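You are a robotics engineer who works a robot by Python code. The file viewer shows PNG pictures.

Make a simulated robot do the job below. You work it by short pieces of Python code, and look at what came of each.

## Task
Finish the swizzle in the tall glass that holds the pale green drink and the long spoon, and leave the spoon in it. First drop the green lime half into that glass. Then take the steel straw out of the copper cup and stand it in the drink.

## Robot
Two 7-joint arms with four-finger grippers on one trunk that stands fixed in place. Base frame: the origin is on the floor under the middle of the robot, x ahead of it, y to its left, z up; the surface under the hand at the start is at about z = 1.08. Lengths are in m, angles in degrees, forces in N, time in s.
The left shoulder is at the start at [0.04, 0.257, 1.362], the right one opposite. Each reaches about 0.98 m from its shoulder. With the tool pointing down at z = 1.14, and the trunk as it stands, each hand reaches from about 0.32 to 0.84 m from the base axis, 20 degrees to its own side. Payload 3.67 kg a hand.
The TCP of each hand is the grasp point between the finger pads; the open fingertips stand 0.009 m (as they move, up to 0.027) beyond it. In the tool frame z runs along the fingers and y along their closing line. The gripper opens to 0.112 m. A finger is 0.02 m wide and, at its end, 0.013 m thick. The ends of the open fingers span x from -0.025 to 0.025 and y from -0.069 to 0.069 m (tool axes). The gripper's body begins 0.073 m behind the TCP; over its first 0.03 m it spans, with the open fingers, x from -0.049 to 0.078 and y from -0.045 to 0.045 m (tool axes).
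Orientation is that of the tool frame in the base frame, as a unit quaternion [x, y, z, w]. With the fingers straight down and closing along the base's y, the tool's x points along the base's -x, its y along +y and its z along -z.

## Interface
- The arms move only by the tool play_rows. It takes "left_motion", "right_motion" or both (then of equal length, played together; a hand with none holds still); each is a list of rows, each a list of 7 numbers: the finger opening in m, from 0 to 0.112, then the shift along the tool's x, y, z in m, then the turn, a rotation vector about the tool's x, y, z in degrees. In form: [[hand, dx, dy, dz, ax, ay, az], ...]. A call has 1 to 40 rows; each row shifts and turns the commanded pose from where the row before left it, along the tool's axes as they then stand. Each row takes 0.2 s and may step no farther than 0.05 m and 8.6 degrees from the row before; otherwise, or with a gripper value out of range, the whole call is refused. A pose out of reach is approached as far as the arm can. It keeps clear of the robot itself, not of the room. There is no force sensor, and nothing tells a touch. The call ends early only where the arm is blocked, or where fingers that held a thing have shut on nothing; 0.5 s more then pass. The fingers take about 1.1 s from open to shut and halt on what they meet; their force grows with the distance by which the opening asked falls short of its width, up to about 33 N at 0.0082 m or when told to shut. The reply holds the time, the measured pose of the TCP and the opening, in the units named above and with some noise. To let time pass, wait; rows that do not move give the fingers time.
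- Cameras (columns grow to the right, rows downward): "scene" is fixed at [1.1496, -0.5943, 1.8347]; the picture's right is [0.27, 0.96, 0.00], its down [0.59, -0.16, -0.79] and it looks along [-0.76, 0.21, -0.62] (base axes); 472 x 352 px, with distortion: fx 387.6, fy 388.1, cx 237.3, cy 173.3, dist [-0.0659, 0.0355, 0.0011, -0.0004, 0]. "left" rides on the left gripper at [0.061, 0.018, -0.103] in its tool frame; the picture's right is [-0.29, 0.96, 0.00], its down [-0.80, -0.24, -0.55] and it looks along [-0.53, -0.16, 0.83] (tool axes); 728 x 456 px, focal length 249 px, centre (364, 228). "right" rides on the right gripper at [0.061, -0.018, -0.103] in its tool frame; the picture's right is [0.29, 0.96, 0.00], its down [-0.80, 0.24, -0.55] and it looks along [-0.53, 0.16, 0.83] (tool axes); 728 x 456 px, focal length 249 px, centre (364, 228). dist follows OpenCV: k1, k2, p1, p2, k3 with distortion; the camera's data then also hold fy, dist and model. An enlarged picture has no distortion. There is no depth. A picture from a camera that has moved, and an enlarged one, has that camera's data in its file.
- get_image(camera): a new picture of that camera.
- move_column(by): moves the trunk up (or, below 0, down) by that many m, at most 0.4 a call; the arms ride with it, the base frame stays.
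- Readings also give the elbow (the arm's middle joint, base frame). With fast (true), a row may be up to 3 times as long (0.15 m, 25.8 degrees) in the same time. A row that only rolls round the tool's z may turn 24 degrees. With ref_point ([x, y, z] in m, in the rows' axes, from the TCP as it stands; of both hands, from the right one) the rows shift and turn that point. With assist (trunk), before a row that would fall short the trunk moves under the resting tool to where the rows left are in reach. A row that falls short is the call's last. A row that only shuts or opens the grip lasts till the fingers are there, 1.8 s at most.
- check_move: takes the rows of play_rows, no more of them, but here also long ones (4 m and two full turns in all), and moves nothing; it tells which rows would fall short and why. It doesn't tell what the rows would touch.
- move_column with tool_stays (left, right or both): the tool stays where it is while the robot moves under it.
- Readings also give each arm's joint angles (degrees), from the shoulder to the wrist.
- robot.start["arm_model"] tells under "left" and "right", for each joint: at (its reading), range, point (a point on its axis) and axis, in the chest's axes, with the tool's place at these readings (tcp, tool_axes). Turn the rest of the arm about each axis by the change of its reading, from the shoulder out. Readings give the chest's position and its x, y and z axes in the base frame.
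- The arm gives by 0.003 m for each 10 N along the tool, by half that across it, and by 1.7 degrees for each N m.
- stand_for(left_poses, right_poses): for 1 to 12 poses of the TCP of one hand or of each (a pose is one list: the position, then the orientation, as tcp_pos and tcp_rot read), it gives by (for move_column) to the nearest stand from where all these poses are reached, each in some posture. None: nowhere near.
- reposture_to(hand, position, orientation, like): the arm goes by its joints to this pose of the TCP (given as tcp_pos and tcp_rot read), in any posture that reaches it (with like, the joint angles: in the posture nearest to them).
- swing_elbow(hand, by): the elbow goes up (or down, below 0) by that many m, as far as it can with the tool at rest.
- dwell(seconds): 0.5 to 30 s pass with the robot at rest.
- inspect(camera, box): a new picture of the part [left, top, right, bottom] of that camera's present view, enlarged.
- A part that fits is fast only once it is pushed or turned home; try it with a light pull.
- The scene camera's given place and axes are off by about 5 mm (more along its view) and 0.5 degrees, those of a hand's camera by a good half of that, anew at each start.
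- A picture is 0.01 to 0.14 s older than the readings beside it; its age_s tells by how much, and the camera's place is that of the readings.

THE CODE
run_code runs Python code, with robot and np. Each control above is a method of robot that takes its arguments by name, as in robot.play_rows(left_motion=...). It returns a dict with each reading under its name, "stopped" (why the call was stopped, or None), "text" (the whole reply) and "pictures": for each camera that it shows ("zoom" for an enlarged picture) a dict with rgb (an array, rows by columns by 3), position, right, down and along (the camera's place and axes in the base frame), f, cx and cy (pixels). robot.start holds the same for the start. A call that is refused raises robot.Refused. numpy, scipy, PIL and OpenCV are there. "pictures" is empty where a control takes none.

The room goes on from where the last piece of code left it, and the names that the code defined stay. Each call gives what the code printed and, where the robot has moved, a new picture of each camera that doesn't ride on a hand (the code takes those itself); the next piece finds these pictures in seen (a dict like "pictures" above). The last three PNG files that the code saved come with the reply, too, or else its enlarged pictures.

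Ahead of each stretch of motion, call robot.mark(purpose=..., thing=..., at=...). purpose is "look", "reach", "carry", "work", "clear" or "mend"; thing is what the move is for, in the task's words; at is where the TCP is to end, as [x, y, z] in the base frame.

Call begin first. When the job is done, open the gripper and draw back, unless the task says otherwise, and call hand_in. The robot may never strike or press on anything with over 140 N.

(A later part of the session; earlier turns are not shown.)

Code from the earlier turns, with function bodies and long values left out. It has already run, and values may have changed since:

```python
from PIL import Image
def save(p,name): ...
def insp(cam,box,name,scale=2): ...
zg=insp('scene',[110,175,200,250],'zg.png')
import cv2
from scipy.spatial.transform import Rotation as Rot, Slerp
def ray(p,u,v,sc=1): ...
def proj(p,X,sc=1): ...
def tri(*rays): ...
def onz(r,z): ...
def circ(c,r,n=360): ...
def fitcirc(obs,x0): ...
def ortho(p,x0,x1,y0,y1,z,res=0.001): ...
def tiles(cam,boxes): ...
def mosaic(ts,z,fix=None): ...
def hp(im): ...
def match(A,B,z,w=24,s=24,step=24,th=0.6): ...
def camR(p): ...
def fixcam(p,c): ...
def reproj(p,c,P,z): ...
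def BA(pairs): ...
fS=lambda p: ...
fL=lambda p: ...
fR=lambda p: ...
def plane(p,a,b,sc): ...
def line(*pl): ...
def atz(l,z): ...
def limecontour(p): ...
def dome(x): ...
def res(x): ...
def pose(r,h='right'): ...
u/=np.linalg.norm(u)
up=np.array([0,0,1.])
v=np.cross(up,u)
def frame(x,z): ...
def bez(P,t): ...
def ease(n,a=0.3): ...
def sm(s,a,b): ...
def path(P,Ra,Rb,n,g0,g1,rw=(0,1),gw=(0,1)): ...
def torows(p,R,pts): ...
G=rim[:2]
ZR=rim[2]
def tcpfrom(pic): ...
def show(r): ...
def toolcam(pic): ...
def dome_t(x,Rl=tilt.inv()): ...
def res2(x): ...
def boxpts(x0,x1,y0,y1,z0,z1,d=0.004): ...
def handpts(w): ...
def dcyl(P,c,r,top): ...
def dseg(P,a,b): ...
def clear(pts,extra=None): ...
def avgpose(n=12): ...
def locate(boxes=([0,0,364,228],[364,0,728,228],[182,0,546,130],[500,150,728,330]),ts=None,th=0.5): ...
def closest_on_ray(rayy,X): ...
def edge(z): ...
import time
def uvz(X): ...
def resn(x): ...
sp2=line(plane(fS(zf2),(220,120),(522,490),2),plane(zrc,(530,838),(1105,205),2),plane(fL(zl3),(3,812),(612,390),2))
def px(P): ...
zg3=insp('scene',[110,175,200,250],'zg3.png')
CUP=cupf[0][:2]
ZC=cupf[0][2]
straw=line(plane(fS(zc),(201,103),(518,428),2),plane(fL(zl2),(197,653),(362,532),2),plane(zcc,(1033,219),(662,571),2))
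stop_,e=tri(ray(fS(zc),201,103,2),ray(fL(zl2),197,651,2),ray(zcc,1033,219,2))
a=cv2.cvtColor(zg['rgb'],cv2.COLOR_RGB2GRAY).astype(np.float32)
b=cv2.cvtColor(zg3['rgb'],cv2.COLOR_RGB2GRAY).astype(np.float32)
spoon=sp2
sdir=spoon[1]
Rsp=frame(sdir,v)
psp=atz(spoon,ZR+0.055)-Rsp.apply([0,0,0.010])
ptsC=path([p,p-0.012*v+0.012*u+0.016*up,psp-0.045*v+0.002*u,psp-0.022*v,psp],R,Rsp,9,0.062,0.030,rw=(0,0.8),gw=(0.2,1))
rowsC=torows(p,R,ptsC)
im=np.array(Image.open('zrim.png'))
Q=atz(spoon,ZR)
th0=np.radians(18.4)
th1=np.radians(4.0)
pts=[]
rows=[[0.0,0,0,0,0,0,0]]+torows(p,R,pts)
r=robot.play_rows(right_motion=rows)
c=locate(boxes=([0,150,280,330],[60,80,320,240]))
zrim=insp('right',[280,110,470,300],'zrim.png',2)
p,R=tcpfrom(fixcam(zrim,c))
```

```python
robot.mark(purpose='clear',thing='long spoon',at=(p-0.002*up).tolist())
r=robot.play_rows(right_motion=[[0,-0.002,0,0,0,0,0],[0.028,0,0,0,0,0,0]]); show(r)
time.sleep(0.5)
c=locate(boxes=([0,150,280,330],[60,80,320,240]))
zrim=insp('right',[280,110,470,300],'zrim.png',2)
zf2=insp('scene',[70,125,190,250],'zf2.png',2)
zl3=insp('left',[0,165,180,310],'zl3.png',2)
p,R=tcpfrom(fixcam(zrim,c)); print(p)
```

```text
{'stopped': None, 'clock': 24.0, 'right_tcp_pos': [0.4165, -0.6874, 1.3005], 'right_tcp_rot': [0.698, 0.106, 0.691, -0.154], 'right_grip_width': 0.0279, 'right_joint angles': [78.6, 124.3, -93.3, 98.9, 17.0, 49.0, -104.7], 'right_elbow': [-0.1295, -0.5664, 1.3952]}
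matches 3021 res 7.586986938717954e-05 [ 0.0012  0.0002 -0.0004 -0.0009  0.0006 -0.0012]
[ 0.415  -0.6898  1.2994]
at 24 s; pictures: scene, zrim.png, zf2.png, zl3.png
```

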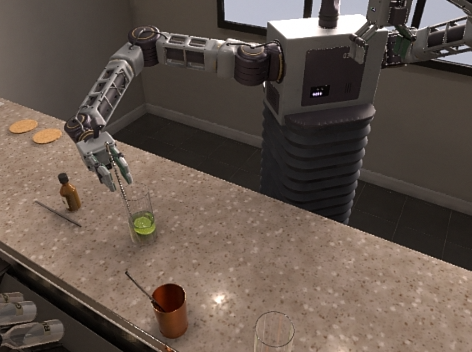

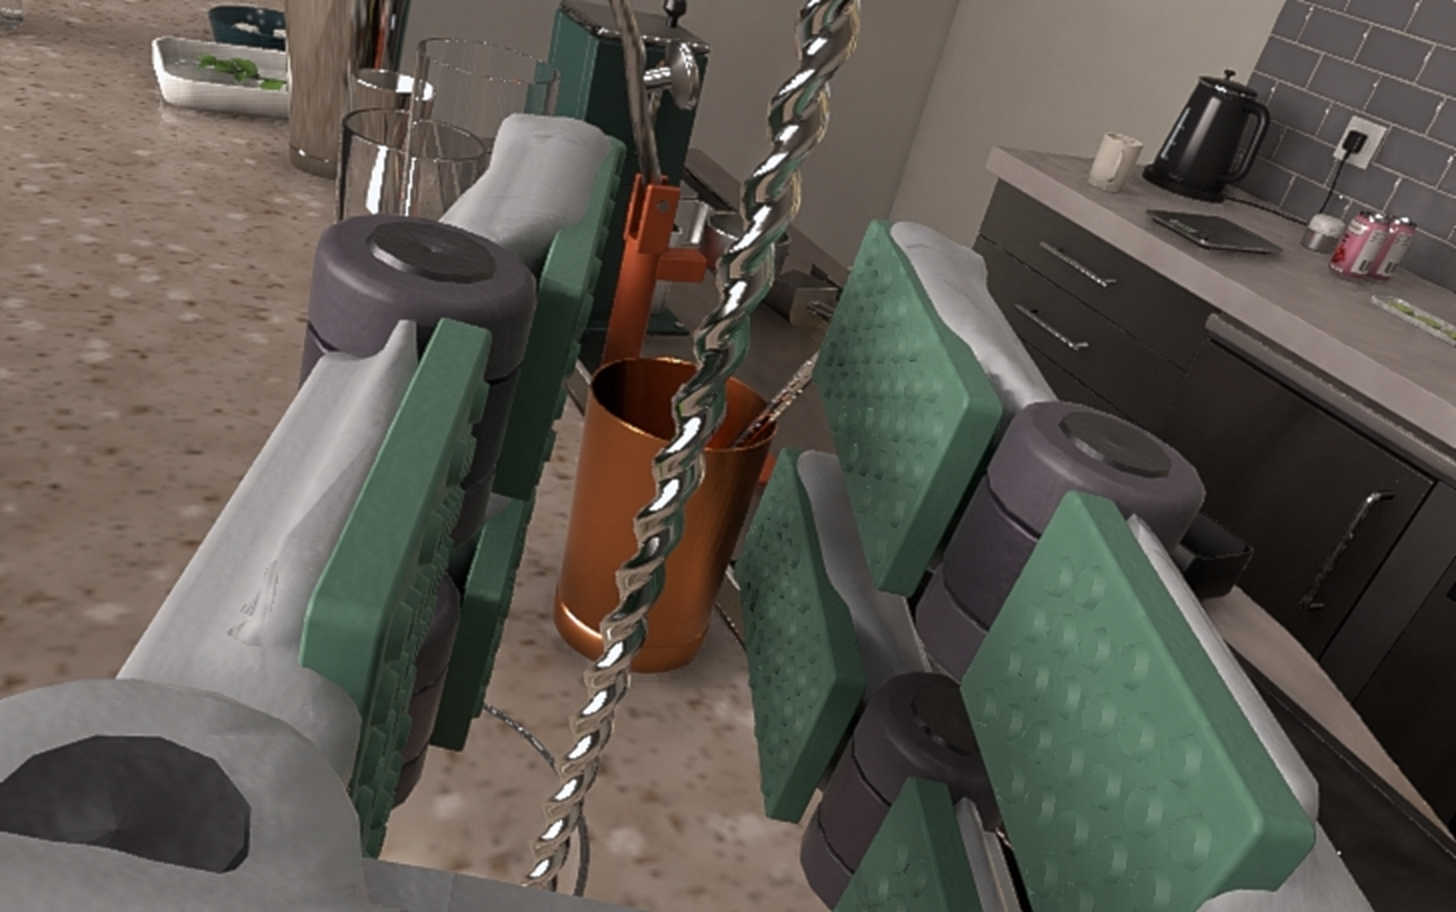

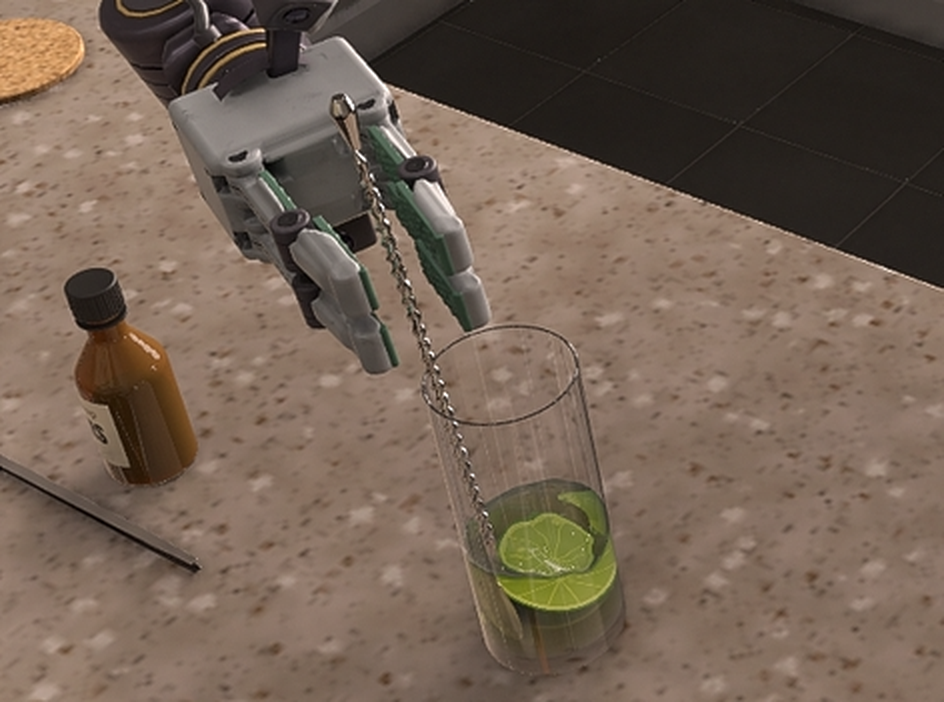

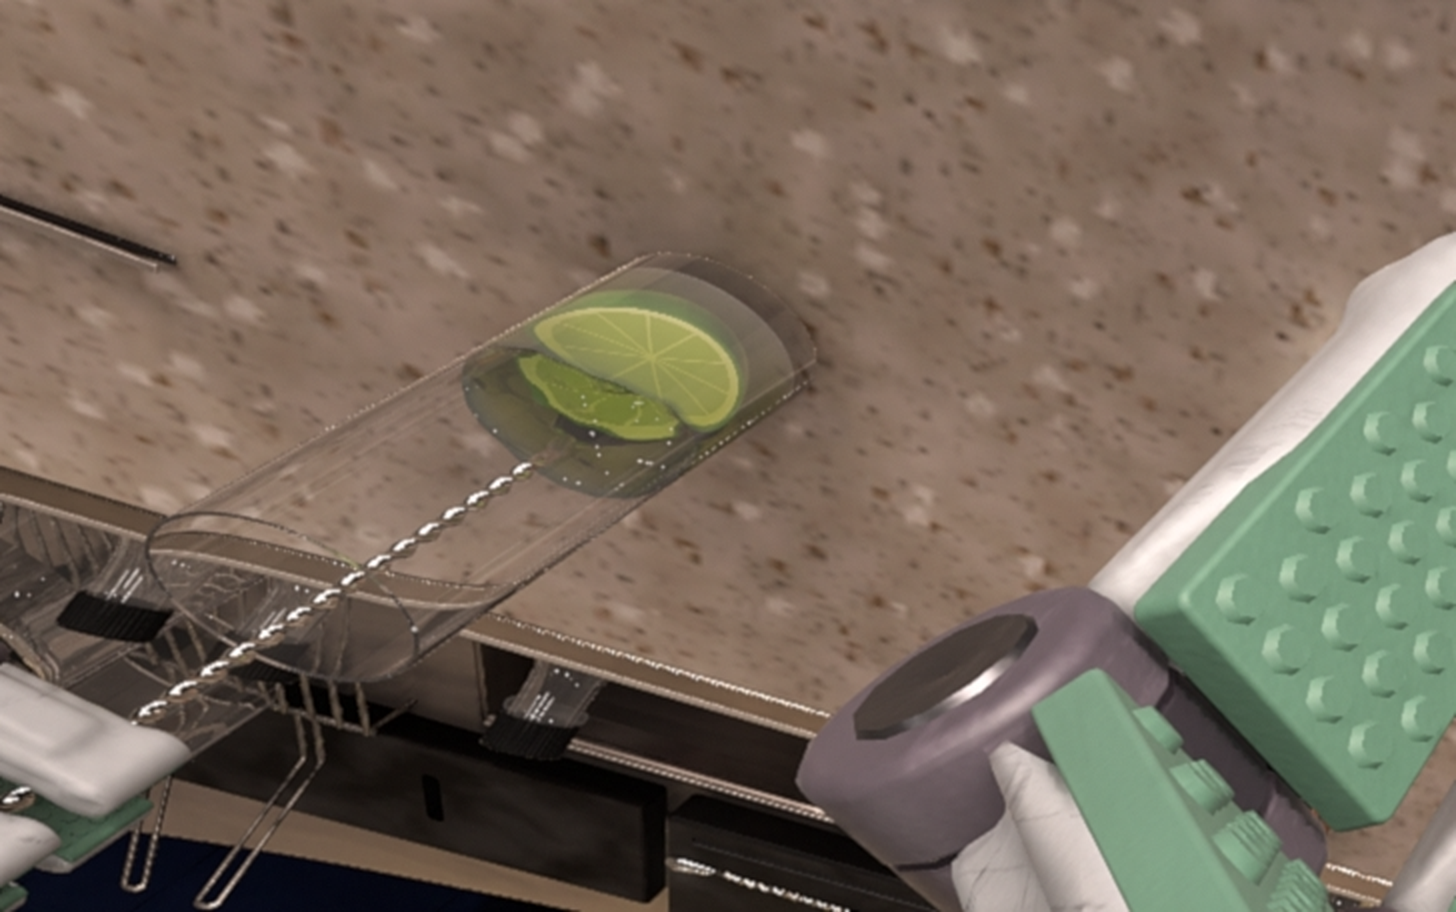

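```python
zrc=fR(fixcam(zrim,c))
spoon=line(plane(fS(zf2),(360,165),(488,530),2),plane(zrc,(545,875),(832,8),2),plane(fL(zl3),(10,800),(525,468),2)); print(uvz(atz(spoon,ZR)),uvz(atz(spoon,1.1)),uvz(atz(spoon,1.385)))
sd=straw[1]
def appr(hd):
    h=np.array([np.cos(np.radians(hd)),np.sin(np.radians(hd)),0]); z=h-up*(h@sd)/sd[2]; return z/np.linalg.norm(z)
za_=appr(-50); Rs=frame(sd,za_); ps=stop_-0.021*sd-0.010*za_; print(za_,ps)
SH=np.array([0.04,-0.257,1.362])
def elbows(w):
    d=np.linalg.norm(w-SH); a=(w-SH)/d; L1,L2=0.353,0.401; m=(L1**2-L2**2+d*d)/(2*d); rr_=np.sqrt(L1**2-m*m)
    o=np.cross(a,up); o/=np.linalg.norm(o); t=np.cross(o,a)
    return [SH+m*a+rr_*(np.cos(f)*o+np.sin(f)*t) for f in np.radians([-30,0,20,45])]
def clear(pts,extra=None):
    for q,Q,g in pts:
        H=handpts(max(g,0.006))
        P=q+Q.apply(H); w=q-Q.apply([0,0,0.2215])
        F=np.vstack([np.linspace(w,e,60) for e in elbows(w)])
        s='glass %.3f spoon %.3f bottle %.3f cup %.3f straw %.3f | forearm glass %.3f spoon %.3f'%(dcyl(P,G,.033,ZR),dseg(P,atz(spoon,1.2),atz(spoon,1.387))-.003,dcyl(P,np.array([.242,-.845]),.022,1.197),dcyl(P,CUP,.035,1.18),dseg(P,stop_,stop_-.2*sd)-.003,dcyl(F,G,.033,ZR)-.055,dseg(F,atz(spoon,1.2),atz(spoon,1.387))-.06)
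        print(q,s)
ptsD=path([p,p-0.07*v,p-0.05*v-0.13*u+0.01*up,np.array([0.47,-0.52,1.32]),ps-0.16*za_,ps-0.07*za_,ps],R,Rs,20,0.028,0.028,rw=(0.05,0.88))
clear(ptsD); rowsD=torows(p,R,ptsD)
print(robot.check_move(right_motion=rowsD)['text'])
```

```text
[27.   0.1  0. ] [  18.1    0.6 -134.2] [ 36.9  -0.4 150.8]
[ 0.6265 -0.7467 -0.2234] [ 0.6697 -0.6648  1.2465]
[ 0.4108 -0.6912  1.2994] glass 0.039 spoon 0.011 bottle 0.051 cup 0.240 straw 0.226 | forearm glass 0.161 spoon 0.177
[ 0.4014 -0.6924  1.2996] glass 0.040 spoon 0.009 bottle 0.051 cup 0.249 straw 0.236 | forearm glass 0.169 spoon 0.186
[ 0.3893 -0.6897  1.3002] glass 0.040 spoon 0.007 bottle 0.056 cup 0.259 straw 0.248 | forearm glass 0.178 spoon 0.197
[ 0.3786 -0.68    1.3013] glass 0.040 spoon 0.013 bottle 0.071 cup 0.267 straw 0.259 | forearm glass 0.184 spoon 0.205
[ 0.3735 -0.6629  1.3028] glass 0.041 spoon 0.017 bottle 0.098 cup 0.270 straw 0.265 | forearm glass 0.184 spoon 0.209
[ 0.377  -0.6414  1.3043] glass 0.041 spoon 0.023 bottle 0.132 cup 0.265 straw 0.264 | forearm glass 0.180 spoon 0.208
[ 0.3893 -0.6194  1.3051] glass 0.038 spoon 0.035 bottle 0.171 cup 0.254 straw 0.257 | forearm glass 0.172 spoon 0.204
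[ 0.4092 -0.5996  1.3048] glass 0.037 spoon 0.051 bottle 0.209 cup 0.236 straw 0.244 | forearm glass 0.164 spoon 0.199
[ 0.4347 -0.5838  1.3031] glass 0.038 spoon 0.063 bottle 0.247 cup 0.215 straw 0.226 | forearm glass 0.156 spoon 0.194
[ 0.4642 -0.5734  1.2998] glass 0.044 spoon 0.074 bottle 0.280 cup 0.189 straw 0.205 | forearm glass 0.150 spoon 0.190
[ 0.4957 -0.5688  1.2951] glass 0.058 spoon 0.087 bottle 0.308 cup 0.162 straw 0.180 | forearm glass 0.146 spoon 0.187
[ 0.5274 -0.5703  1.289 ] glass 0.073 spoon 0.103 bottle 0.330 cup 0.133 straw 0.154 | forearm glass 0.143 spoon 0.186
[ 0.5579 -0.5776  1.282 ] glass 0.086 spoon 0.114 bottle 0.347 cup 0.105 straw 0.125 | forearm glass 0.134 spoon 0.177
[ 0.5862 -0.5899  1.2744] glass 0.098 spoon 0.123 bottle 0.360 cup 0.080 straw 0.096 | forearm glass 0.118 spoon 0.161
[ 0.6114 -0.6061  1.2667] glass 0.109 spoon 0.133 bottle 0.370 cup 0.060 straw 0.067 | forearm glass 0.102 spoon 0.144
[ 0.6323 -0.6238  1.2597] glass 0.117 spoon 0.141 bottle 0.376 cup 0.048 straw 0.039 | forearm glass 0.087 spoon 0.129
[ 0.6483 -0.6401  1.2541] glass 0.119 spoon 0.143 bottle 0.378 cup 0.043 straw 0.019 | forearm glass 0.073 spoon 0.115
[ 0.6598 -0.653   1.2501] glass 0.119 spoon 0.140 bottle 0.378 cup 0.042 straw 0.011 | forearm glass 0.063 spoon 0.105
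[ 0.6668 -0.6614  1.2476] glass 0.116 spoon 0.136 bottle 0.376 cup 0.042 straw 0.011 | forearm glass 0.057 spoon 0.099
[ 0.6697 -0.6648  1.2465] glass 0.116 spoon 0.135 bottle 0.376 cup 0.041 straw 0.011 | forearm glass 0.054 spoon 0.096
rows 20 max step 0.0323 7.25
every row is in reach
at 24 s; pictures: scene
```

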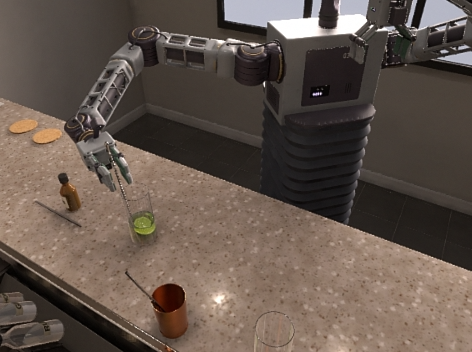

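```python
ptsD=path([p,p-0.085*v+0.008*u,p-0.05*v-0.125*u+0.01*up,np.array([0.47,-0.53,1.32]),ps-0.16*za_,ps-0.07*za_,ps],R,Rs,20,0.028,0.028,rw=(0.05,0.88))
clear(ptsD[:8]); rowsD=torows(p,R,ptsD)
robot.mark(purpose='reach',thing='steel straw in the copper cup',at=ps.tolist())
r=robot.play_rows(right_motion=rowsD); show(r)
zrim=insp('right',[280,110,470,300],'zrim.png',2)
zf2=insp('scene',[90,215,240,345],'zf2.png',2)
zg4=insp('scene',[70,125,190,250],'zg4.png',2)
p,R=tcpfrom(zrim); print(Rs.inv().apply(p-ps),(Rs.inv()*R).as_rotvec(degrees=True))
im=np.array(Image.open('zrim.png'))
cv2.polylines(im,[proj(toolcam(zrim),np.array([[-.06,0,.01],[.021,0,.01]]),2).astype(np.int32)],False,(255,0,0),1)
Image.fromarray(im).save('zrim.png')
```

```text
[ 0.4101 -0.692   1.2994] glass 0.039 spoon 0.010 bottle 0.051 cup 0.241 straw 0.227 | forearm glass 0.162 spoon 0.178
[ 0.3994 -0.6949  1.2996] glass 0.040 spoon 0.011 bottle 0.051 cup 0.251 straw 0.238 | forearm glass 0.172 spoon 0.189
[ 0.386  -0.6941  1.3002] glass 0.041 spoon 0.013 bottle 0.055 cup 0.263 straw 0.252 | forearm glass 0.183 spoon 0.201
[ 0.3745 -0.6859  1.3013] glass 0.041 spoon 0.019 bottle 0.068 cup 0.272 straw 0.263 | forearm glass 0.189 spoon 0.210
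[ 0.3695 -0.6698  1.3028] glass 0.041 spoon 0.021 bottle 0.093 cup 0.275 straw 0.269 | forearm glass 0.189 spoon 0.214
[ 0.3736 -0.6487  1.3043] glass 0.041 spoon 0.021 bottle 0.127 cup 0.269 straw 0.267 | forearm glass 0.184 spoon 0.211
[ 0.3867 -0.6266  1.3051] glass 0.038 spoon 0.029 bottle 0.164 cup 0.257 straw 0.258 | forearm glass 0.174 spoon 0.205
[ 0.4073 -0.6064  1.3048] glass 0.037 spoon 0.044 bottle 0.203 cup 0.238 straw 0.244 | forearm glass 0.163 spoon 0.198
rows 20 max step 0.0326 7.25
{'stopped': None, 'clock': 29.0, 'right_tcp_pos': [0.672, -0.6624, 1.246], 'right_tcp_rot': [0.63, -0.464, 0.605, 0.146], 'right_grip_width': 0.0279, 'right_joint angles': [109.2, 76.8, -120.4, 97.4, 11.8, -67.2, -59.1], 'right_elbow': [0.1488, -0.5923, 1.3852]}
[-0.0019 -0.0023 -0.0005] [-0.1315 -0.2091 -0.1421]
at 29 s; pictures: scene, zf2.png, zg4.png, zrim.png
```

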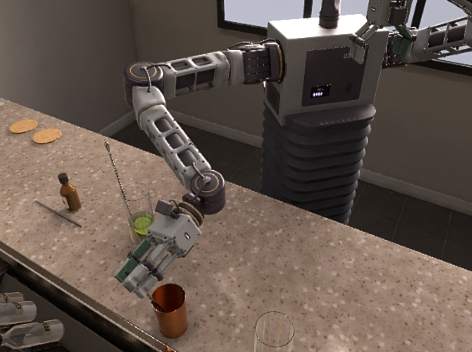

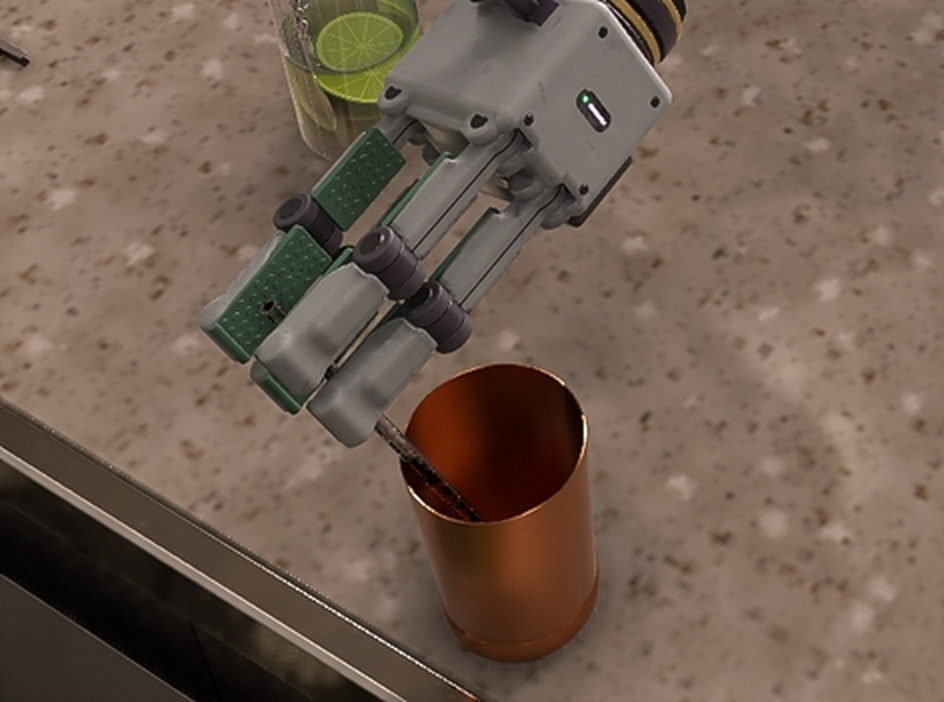

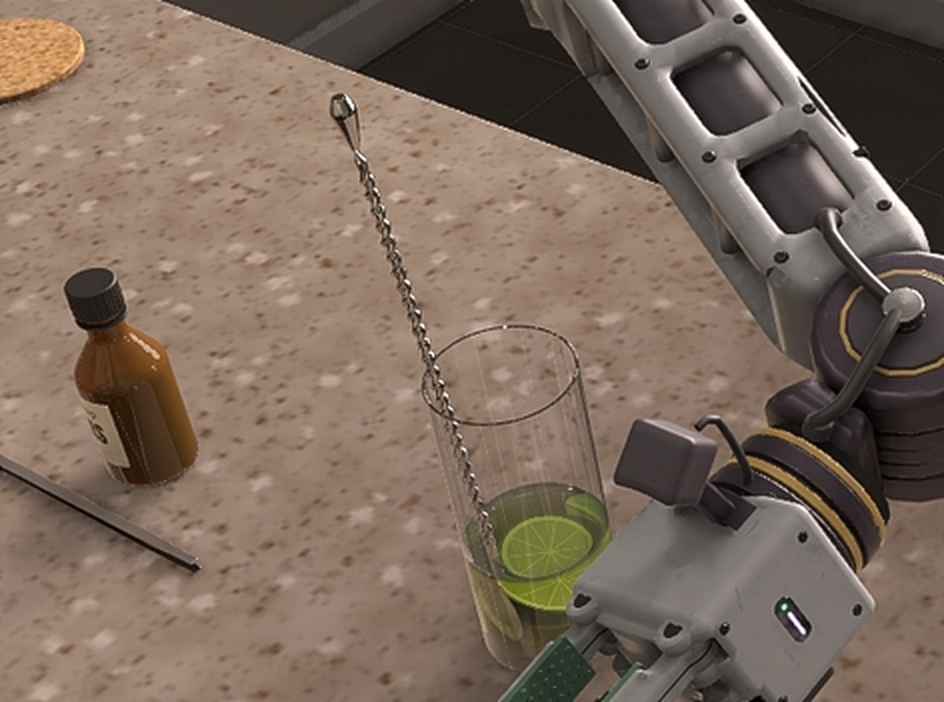

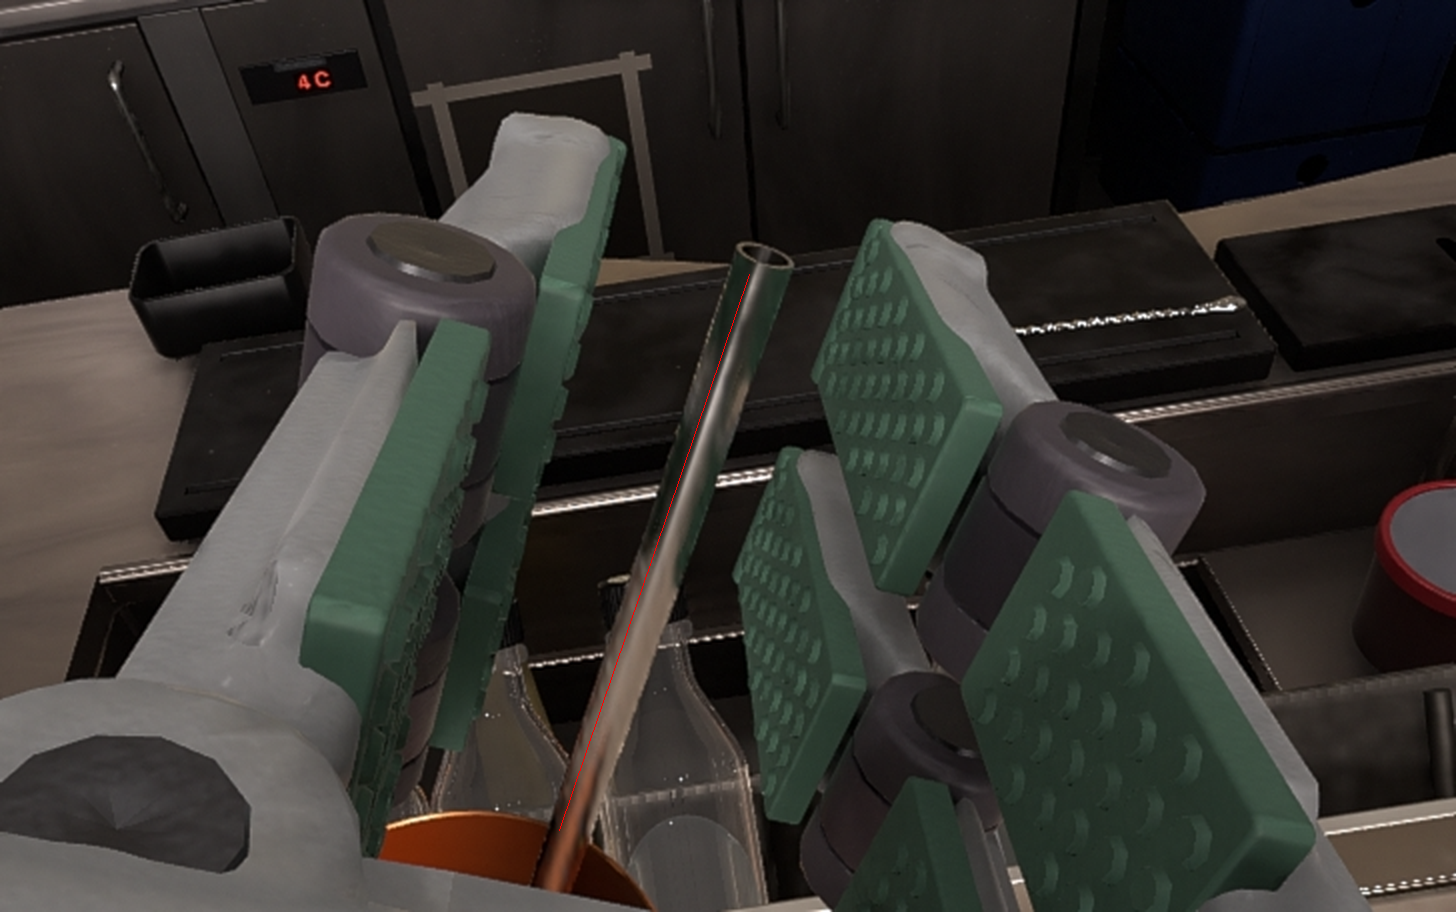

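```python
p=stop_-Rs.apply([0.0225,0.001,0.010]); R=Rs
tipT=np.array([0.0225-0.2,0,0.010])
def W(a,b,z): return np.r_[G,ZR]+(a*u+b*v+z*up)/1000
Bot=W(14,19.5,-143); Rim=W(-4,22,0); ax=(Rim-Bot)/np.linalg.norm(Rim-Bot)
h=np.array([np.cos(np.radians(-45)),np.sin(np.radians(-45)),0]); Rins=frame(ax,h-up*(h@ax)/ax[2])
p1=p+R.apply([0,0.001,0]); b0=p1+R.apply(tipT); b1=Rim+0.014*ax
ptsE=path([b0,b0+0.06*sd,np.r_[CUP,1.27]+np.array([0.03,0,0]),np.r_[CUP,1.30]+np.array([-0.06,0,0]),b1+0.05*ax+0.02*v,b1],R,Rins,18,0,0,rw=(0.03,0.85))
ptsE=[(q-Q.apply(tipT),Q,g) for q,Q,g in ptsE]
clear(ptsE+[(Bot-Rins.apply(tipT),Rins,0.006),(Bot-Rins.apply(tipT),Rins,0.03)])
for q,Q,g in ptsE:
    S=q+Q.apply(np.linspace(tipT,tipT+[0.2,0,0],200)); ins=S[S[:,2]<ZC]
    print(S[0],'max r in cup',np.hypot(*(ins[:,:2]-CUP).T).max().round(4) if len(ins) else None,'glass',round(dcyl(S,G,.033,ZR),3),'spoon',round(dseg(S,atz(spoon,1.2),atz(spoon,1.387)),3))
rowsE=[[0.012,0,0.001,0,0,0,0],[0,0,0,0,0,0,0]]+torows(p1,R,ptsE)
print(robot.check_move(right_motion=rowsE+[[0,-0.16,0,0,0,0,0]])['text'])
```

```text
[ 0.6693 -0.6657  1.2488] glass 0.116 spoon 0.135 bottle 0.375 cup 0.044 straw -0.000 | forearm glass 0.054 spoon 0.096
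[ 0.6684 -0.6682  1.259 ] glass 0.118 spoon 0.133 bottle 0.376 cup 0.054 straw -0.002 | forearm glass 0.054 spoon 0.095
[ 0.668  -0.669   1.2772] glass 0.123 spoon 0.133 bottle 0.382 cup 0.070 straw -0.003 | forearm glass 0.058 spoon 0.095
[ 0.6675 -0.6675  1.3026] glass 0.131 spoon 0.135 bottle 0.392 cup 0.092 straw 0.004 | forearm glass 0.065 spoon 0.098
[ 0.6652 -0.6631  1.3325] glass 0.140 spoon 0.140 bottle 0.401 cup 0.119 straw 0.034 | forearm glass 0.075 spoon 0.102
[ 0.6595 -0.6564  1.3627] glass 0.151 spoon 0.145 bottle 0.407 cup 0.148 straw 0.066 | forearm glass 0.087 spoon 0.109
[ 0.6491 -0.6481  1.3903] glass 0.163 spoon 0.146 bottle 0.411 cup 0.176 straw 0.096 | forearm glass 0.100 spoon 0.118
[ 0.6334 -0.6392  1.4139] glass 0.173 spoon 0.144 bottle 0.412 cup 0.202 straw 0.124 | forearm glass 0.113 spoon 0.129
[ 0.6124 -0.6302  1.4328] glass 0.182 spoon 0.135 bottle 0.409 cup 0.224 straw 0.151 | forearm glass 0.127 spoon 0.140
[ 0.5863 -0.6218  1.4465] glass 0.188 spoon 0.122 bottle 0.402 cup 0.245 straw 0.174 | forearm glass 0.142 spoon 0.153
[ 0.5562 -0.6146  1.4548] glass 0.187 spoon 0.111 bottle 0.390 cup 0.259 straw 0.195 | forearm glass 0.158 spoon 0.168
[ 0.5237 -0.609   1.458 ] glass 0.182 spoon 0.095 bottle 0.377 cup 0.272 straw 0.215 | forearm glass 0.177 spoon 0.185
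[ 0.491  -0.6055  1.4562] glass 0.176 spoon 0.084 bottle 0.361 cup 0.284 straw 0.234 | forearm glass 0.195 spoon 0.201
[ 0.4617 -0.6043  1.4502] glass 0.169 spoon 0.078 bottle 0.345 cup 0.294 straw 0.250 | forearm glass 0.209 spoon 0.214
[ 0.4397 -0.6079  1.442 ] glass 0.162 spoon 0.062 bottle 0.330 cup 0.299 straw 0.261 | forearm glass 0.218 spoon 0.220
[ 0.4269 -0.611   1.4332] glass 0.155 spoon 0.052 bottle 0.318 cup 0.301 straw 0.265 | forearm glass 0.219 spoon 0.223
[ 0.4216 -0.6131  1.4262] glass 0.150 spoon 0.047 bottle 0.311 cup 0.299 straw 0.265 | forearm glass 0.217 spoon 0.224
[ 0.4202 -0.614   1.4231] glass 0.147 spoon 0.045 bottle 0.308 cup 0.297 straw 0.265 | forearm glass 0.216 spoon 0.224
[ 0.4248 -0.6334  1.2662] glass 0.003 spoon 0.016 bottle 0.224 cup 0.207 straw 0.219 | forearm glass 0.142 spoon 0.196
[ 0.4248 -0.6334  1.2662] glass 0.003 spoon 0.004 bottle 0.223 cup 0.197 straw 0.211 | forearm glass 0.142 spoon 0.196
[ 0.7052 -0.6007  1.0873] max r in cup 0.0265 glass 0.229 spoon 0.248
[ 0.704  -0.604   1.0971] max r in cup 0.025 glass 0.23 spoon 0.246
[ 0.7027 -0.608   1.1139] max r in cup 0.0207 glass 0.232 spoon 0.246
[ 0.7005 -0.6116  1.1371] max r in cup 0.0162 glass 0.235 spoon 0.245
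[ 0.6961 -0.6143  1.1644] max r in cup 0.0113 glass 0.237 spoon 0.243
[ 0.6879 -0.6161  1.1919] max r in cup None glass 0.234 spoon 0.237
[ 0.675  -0.6173  1.2171] max r in cup None glass 0.227 spoon 0.23
[ 0.6567 -0.6183  1.2389] max r in cup None glass 0.212 spoon 0.219
[ 0.6331 -0.6195  1.2566] max r in cup None glass 0.191 spoon 0.203
[ 0.6047 -0.6211  1.2697] max r in cup None glass 0.165 spoon 0.182
[ 0.5725 -0.6232  1.278 ] max r in cup None glass 0.136 spoon 0.156
[ 0.5383 -0.6259  1.2816] max r in cup None glass 0.106 spoon 0.128
[ 0.5041 -0.6293  1.2805] max r in cup None glass 0.077 spoon 0.097
[ 0.4739 -0.6331  1.2752] max r in cup None glass 0.052 spoon 0.071
[ 0.4518 -0.6368  1.267 ] max r in cup None glass 0.034 spoon 0.054
[ 0.4391 -0.6399  1.2582] max r in cup None glass 0.024 spoon 0.045
[ 0.4338 -0.6419  1.2512] max r in cup None glass 0.017 spoon 0.042
[ 0.4324 -0.6428  1.2481] max r in cup None glass 0.014 spoon 0.04
rows 18 max step 0.0331 3.56
every row is in reach
at 29 s; pictures: scene
```

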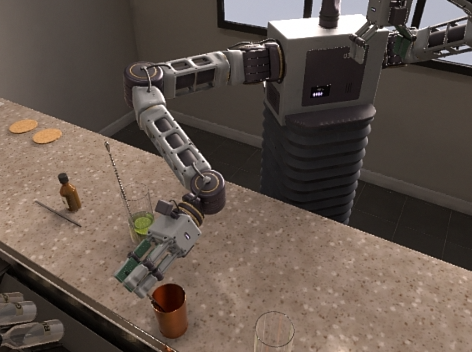

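```python
tipT=np.array([0.0185-0.2,0,0.010])
p1=p+R.apply([0.004,0.001,0]); b0=p1+R.apply(tipT)
ptsE=path([b0,b0+0.06*sd,np.r_[CUP,1.27]+np.array([0.03,0,0]),np.r_[CUP,1.30]+np.array([-0.06,0,0]),b1+0.05*ax+0.02*v,b1],R,Rins,18,0,0,rw=(0.03,0.85))
ptsE=[(q-Q.apply(tipT),Q,g) for q,Q,g in ptsE]
robot.mark(purpose='reach',thing='steel straw in the copper cup',at=p1.tolist())
r=robot.play_rows(right_motion=[[0.016,0.004,0.001,0,0,0,0],[0,0,0,0,0,0,0]]); show(r)
if 0.002<r['right_grip_width']<0.009 and not r['stopped']:
    robot.mark(purpose='carry',thing='steel straw',at=(Bot-Rins.apply(tipT)).tolist())
    r=robot.play_rows(right_motion=torows(p1,R,ptsE)); show(r)
zrim=insp('right',[250,130,470,320],'zrim.png',2)
zf2=insp('scene',[60,90,200,215],'zf2.png',2)
zl3=insp('left',[0,190,160,330],'zl3.png',2)
p,R=tcpfrom(zrim); print(p-ptsE[-1][0],(Rins.inv()*R).as_rotvec(degrees=True))
```

```text
{'stopped': None, 'clock': 29.7, 'right_tcp_pos': [0.6692, -0.6657, 1.2514], 'right_tcp_rot': [0.63, -0.464, 0.605, 0.145], 'right_grip_width': 0.0056, 'right_joint angles': [109.5, 77.2, -120.1, 97.5, 12.0, -67.0, -59.8], 'right_elbow': [0.1455, -0.5932, 1.3839]}
rows 18 max step 0.0331 3.56
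{'stopped': None, 'clock': 33.6, 'right_tcp_pos': [0.42, -0.6119, 1.4293], 'right_tcp_rot': [0.625, -0.234, 0.679, 0.306], 'right_grip_width': 0.0056, 'right_joint angles': [125.5, 123.9, -107.8, 143.6, 1.3, -66.7, -115.6], 'right_elbow': [-0.0931, -0.5624, 1.2543]}
[-0.0008  0.0017  0.0017] [-0.1233  0.0522  0.064 ]
at 34 s; pictures: scene, zrim.png, zf2.png, zl3.png
```

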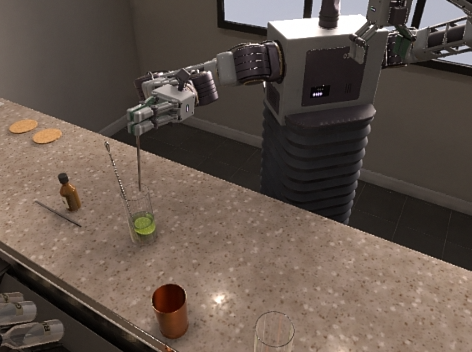

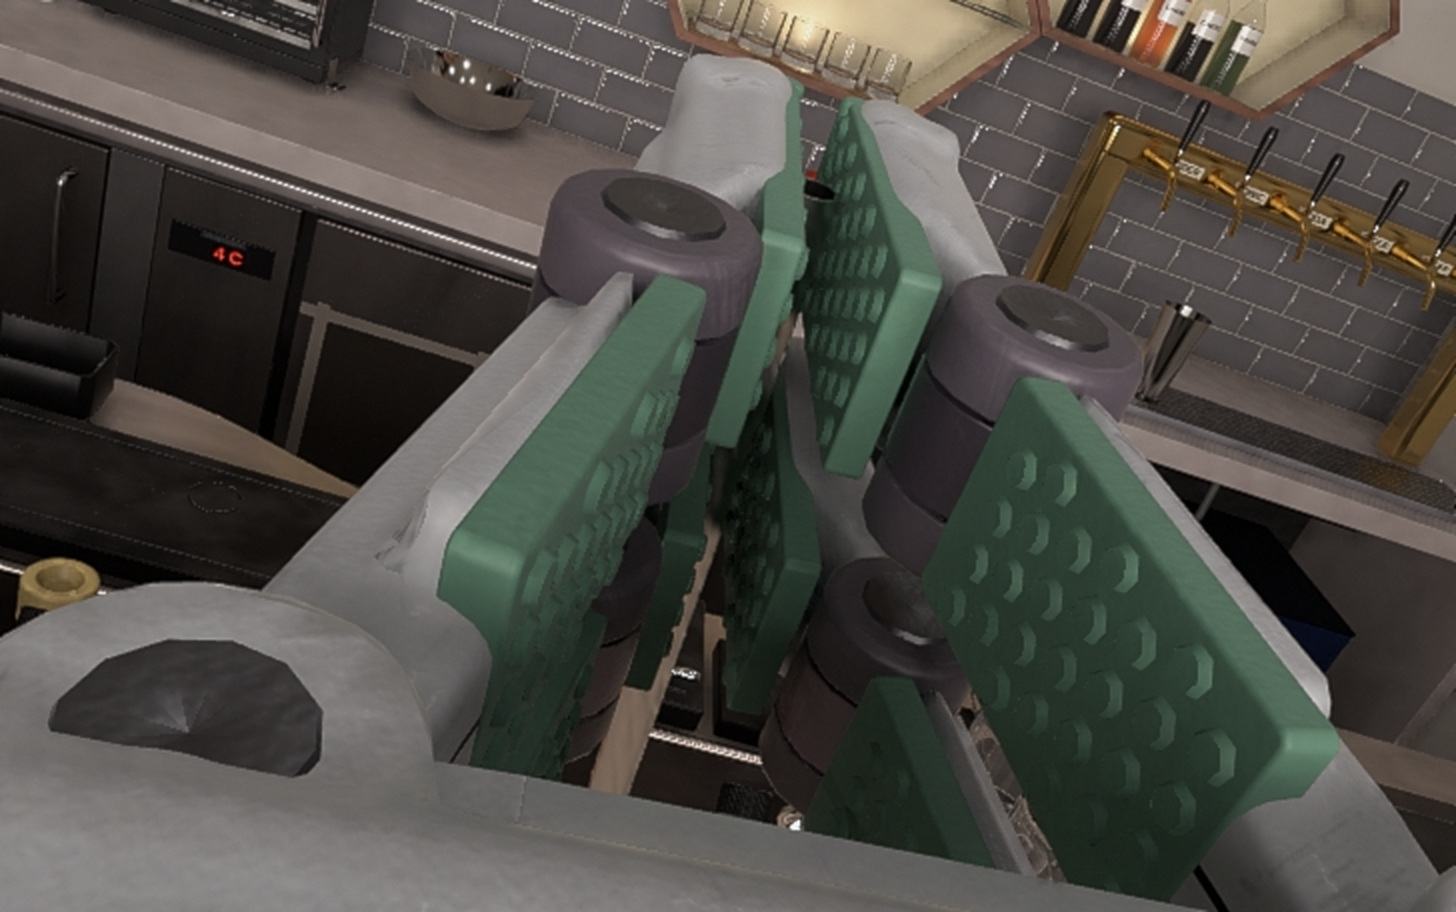

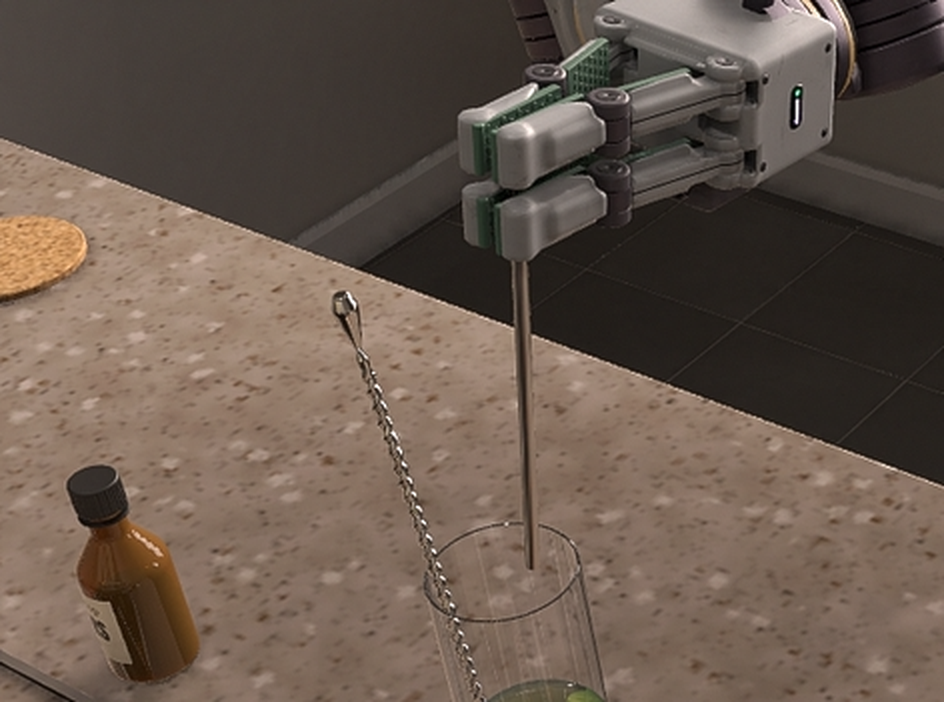

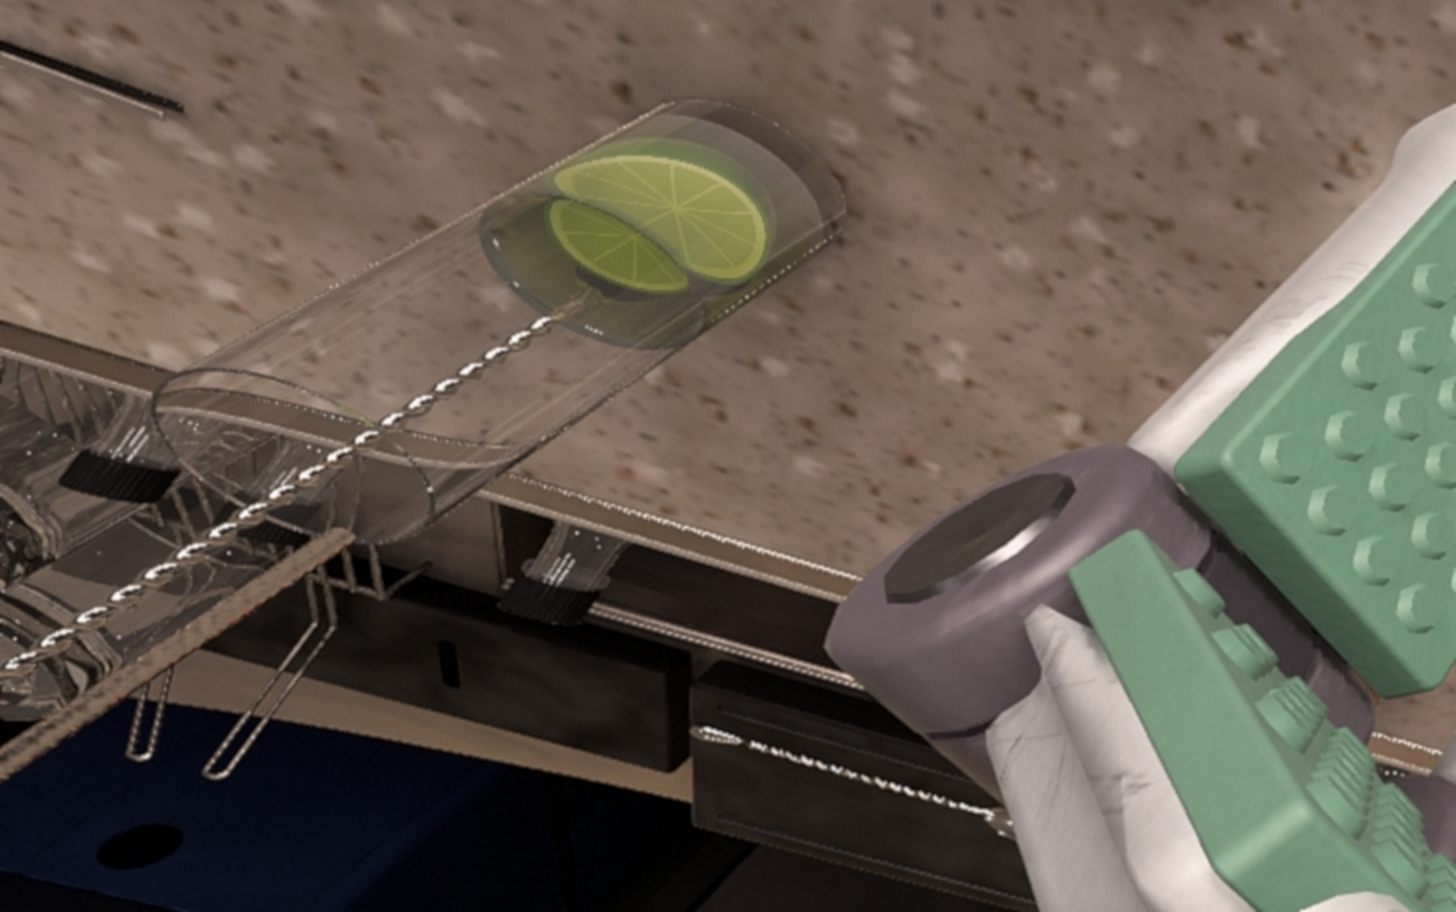

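```python
zt=insp('scene',[115,165,170,210],'zt.png',2)
zb=insp('scene',[115,200,170,250],'zb.png',2)
tip,e=tri(ray(fS(zf2),531,567,2),ray(fL(zl3),346,536,2)); print('tip',uvz(tip),e,'planned',uvz(b1),'in tool',R.inv().apply(tip-p))
sl=line(plane(fS(zf2),(520,265),(531,565),2),plane(fL(zl3),(342,538),(3,764),2)); print(sl[1],ax,uvz(atz(sl,ZR)),uvz(atz(sl,ZR-.143)))
def refr(rayy,zs=1.14,n=1.34):
    o=onz(rayy,zs); d=rayy[1]; hxy=d[:2]/n; return o,np.r_[hxy,-np.sqrt(1-hxy@hxy)]
X,e=tri(refr(ray(fS(zg4),549,550,2)),refr(ray(fL(zl3),626,246,2))); print('lime',uvz(X),e)
```

```text
tip [-5.5 23.2 15.1] [0.0004, 0.0004] planned [-5.7 22.2 13.9] in tool [-0.1822 -0.      0.0121]
[-0.0364  0.1286  0.991 ] [-0.0289  0.1227  0.992 ] [-3.3 23.1  0. ] [  15.9   21.2 -143. ]
lime [  -3.7   -0.5 -115.3] [0.0014, 0.0014]
at 34 s; pictures: zt.png, zb.png
```

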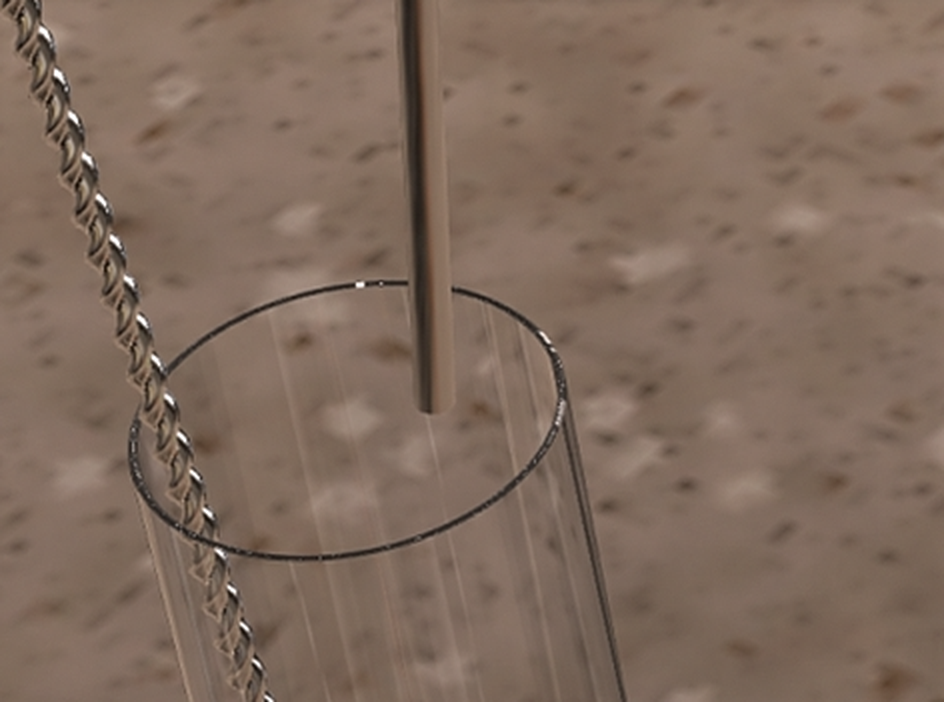

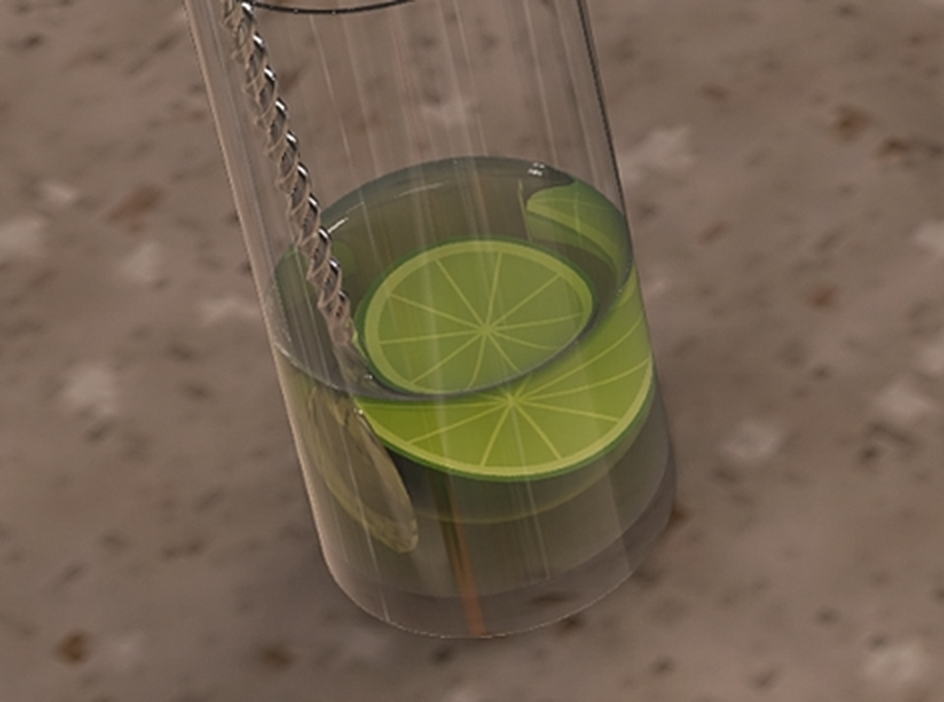

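```python
goal=W(15.5,20.4,-143.5); mid=goal+sl[1]*(0.056/sl[1][2])
d=mid-tip
rows=torows(p,R,path([p,p+d],R,R,7,0,0))
print(robot.check_move(right_motion=rows)['text'])
robot.mark(purpose='carry',thing='steel straw',at=(p+goal-tip).tolist())
r=robot.play_rows(right_motion=rows); show(r)
zrim=insp('right',[250,130,470,320],'zrim.png',2)
zf2=insp('scene',[100,170,190,250],'zf2.png',2)
zl3=insp('left',[30,195,140,275],'zl3.png',2)
p,R=tcpfrom(zrim); print(proj(fS(zf2),mid,2),proj(fL(zl3),mid,2))
```

```text
rows 7 max step 0.0187 0.0
every row is in reach
{'stopped': None, 'clock': 35.3, 'right_tcp_pos': [0.4241, -0.6269, 1.327], 'right_tcp_rot': [0.625, -0.234, 0.679, 0.306], 'right_grip_width': 0.0056, 'right_joint angles': [122.4, 130.1, -123.1, 141.3, -19.3, -59.7, -103.0], 'right_elbow': [-0.124, -0.5453, 1.236]}
[[438.8168 475.7985]] [[873.3768 531.2612]]
at 35 s; pictures: scene, zrim.png, zf2.png, zl3.png
```

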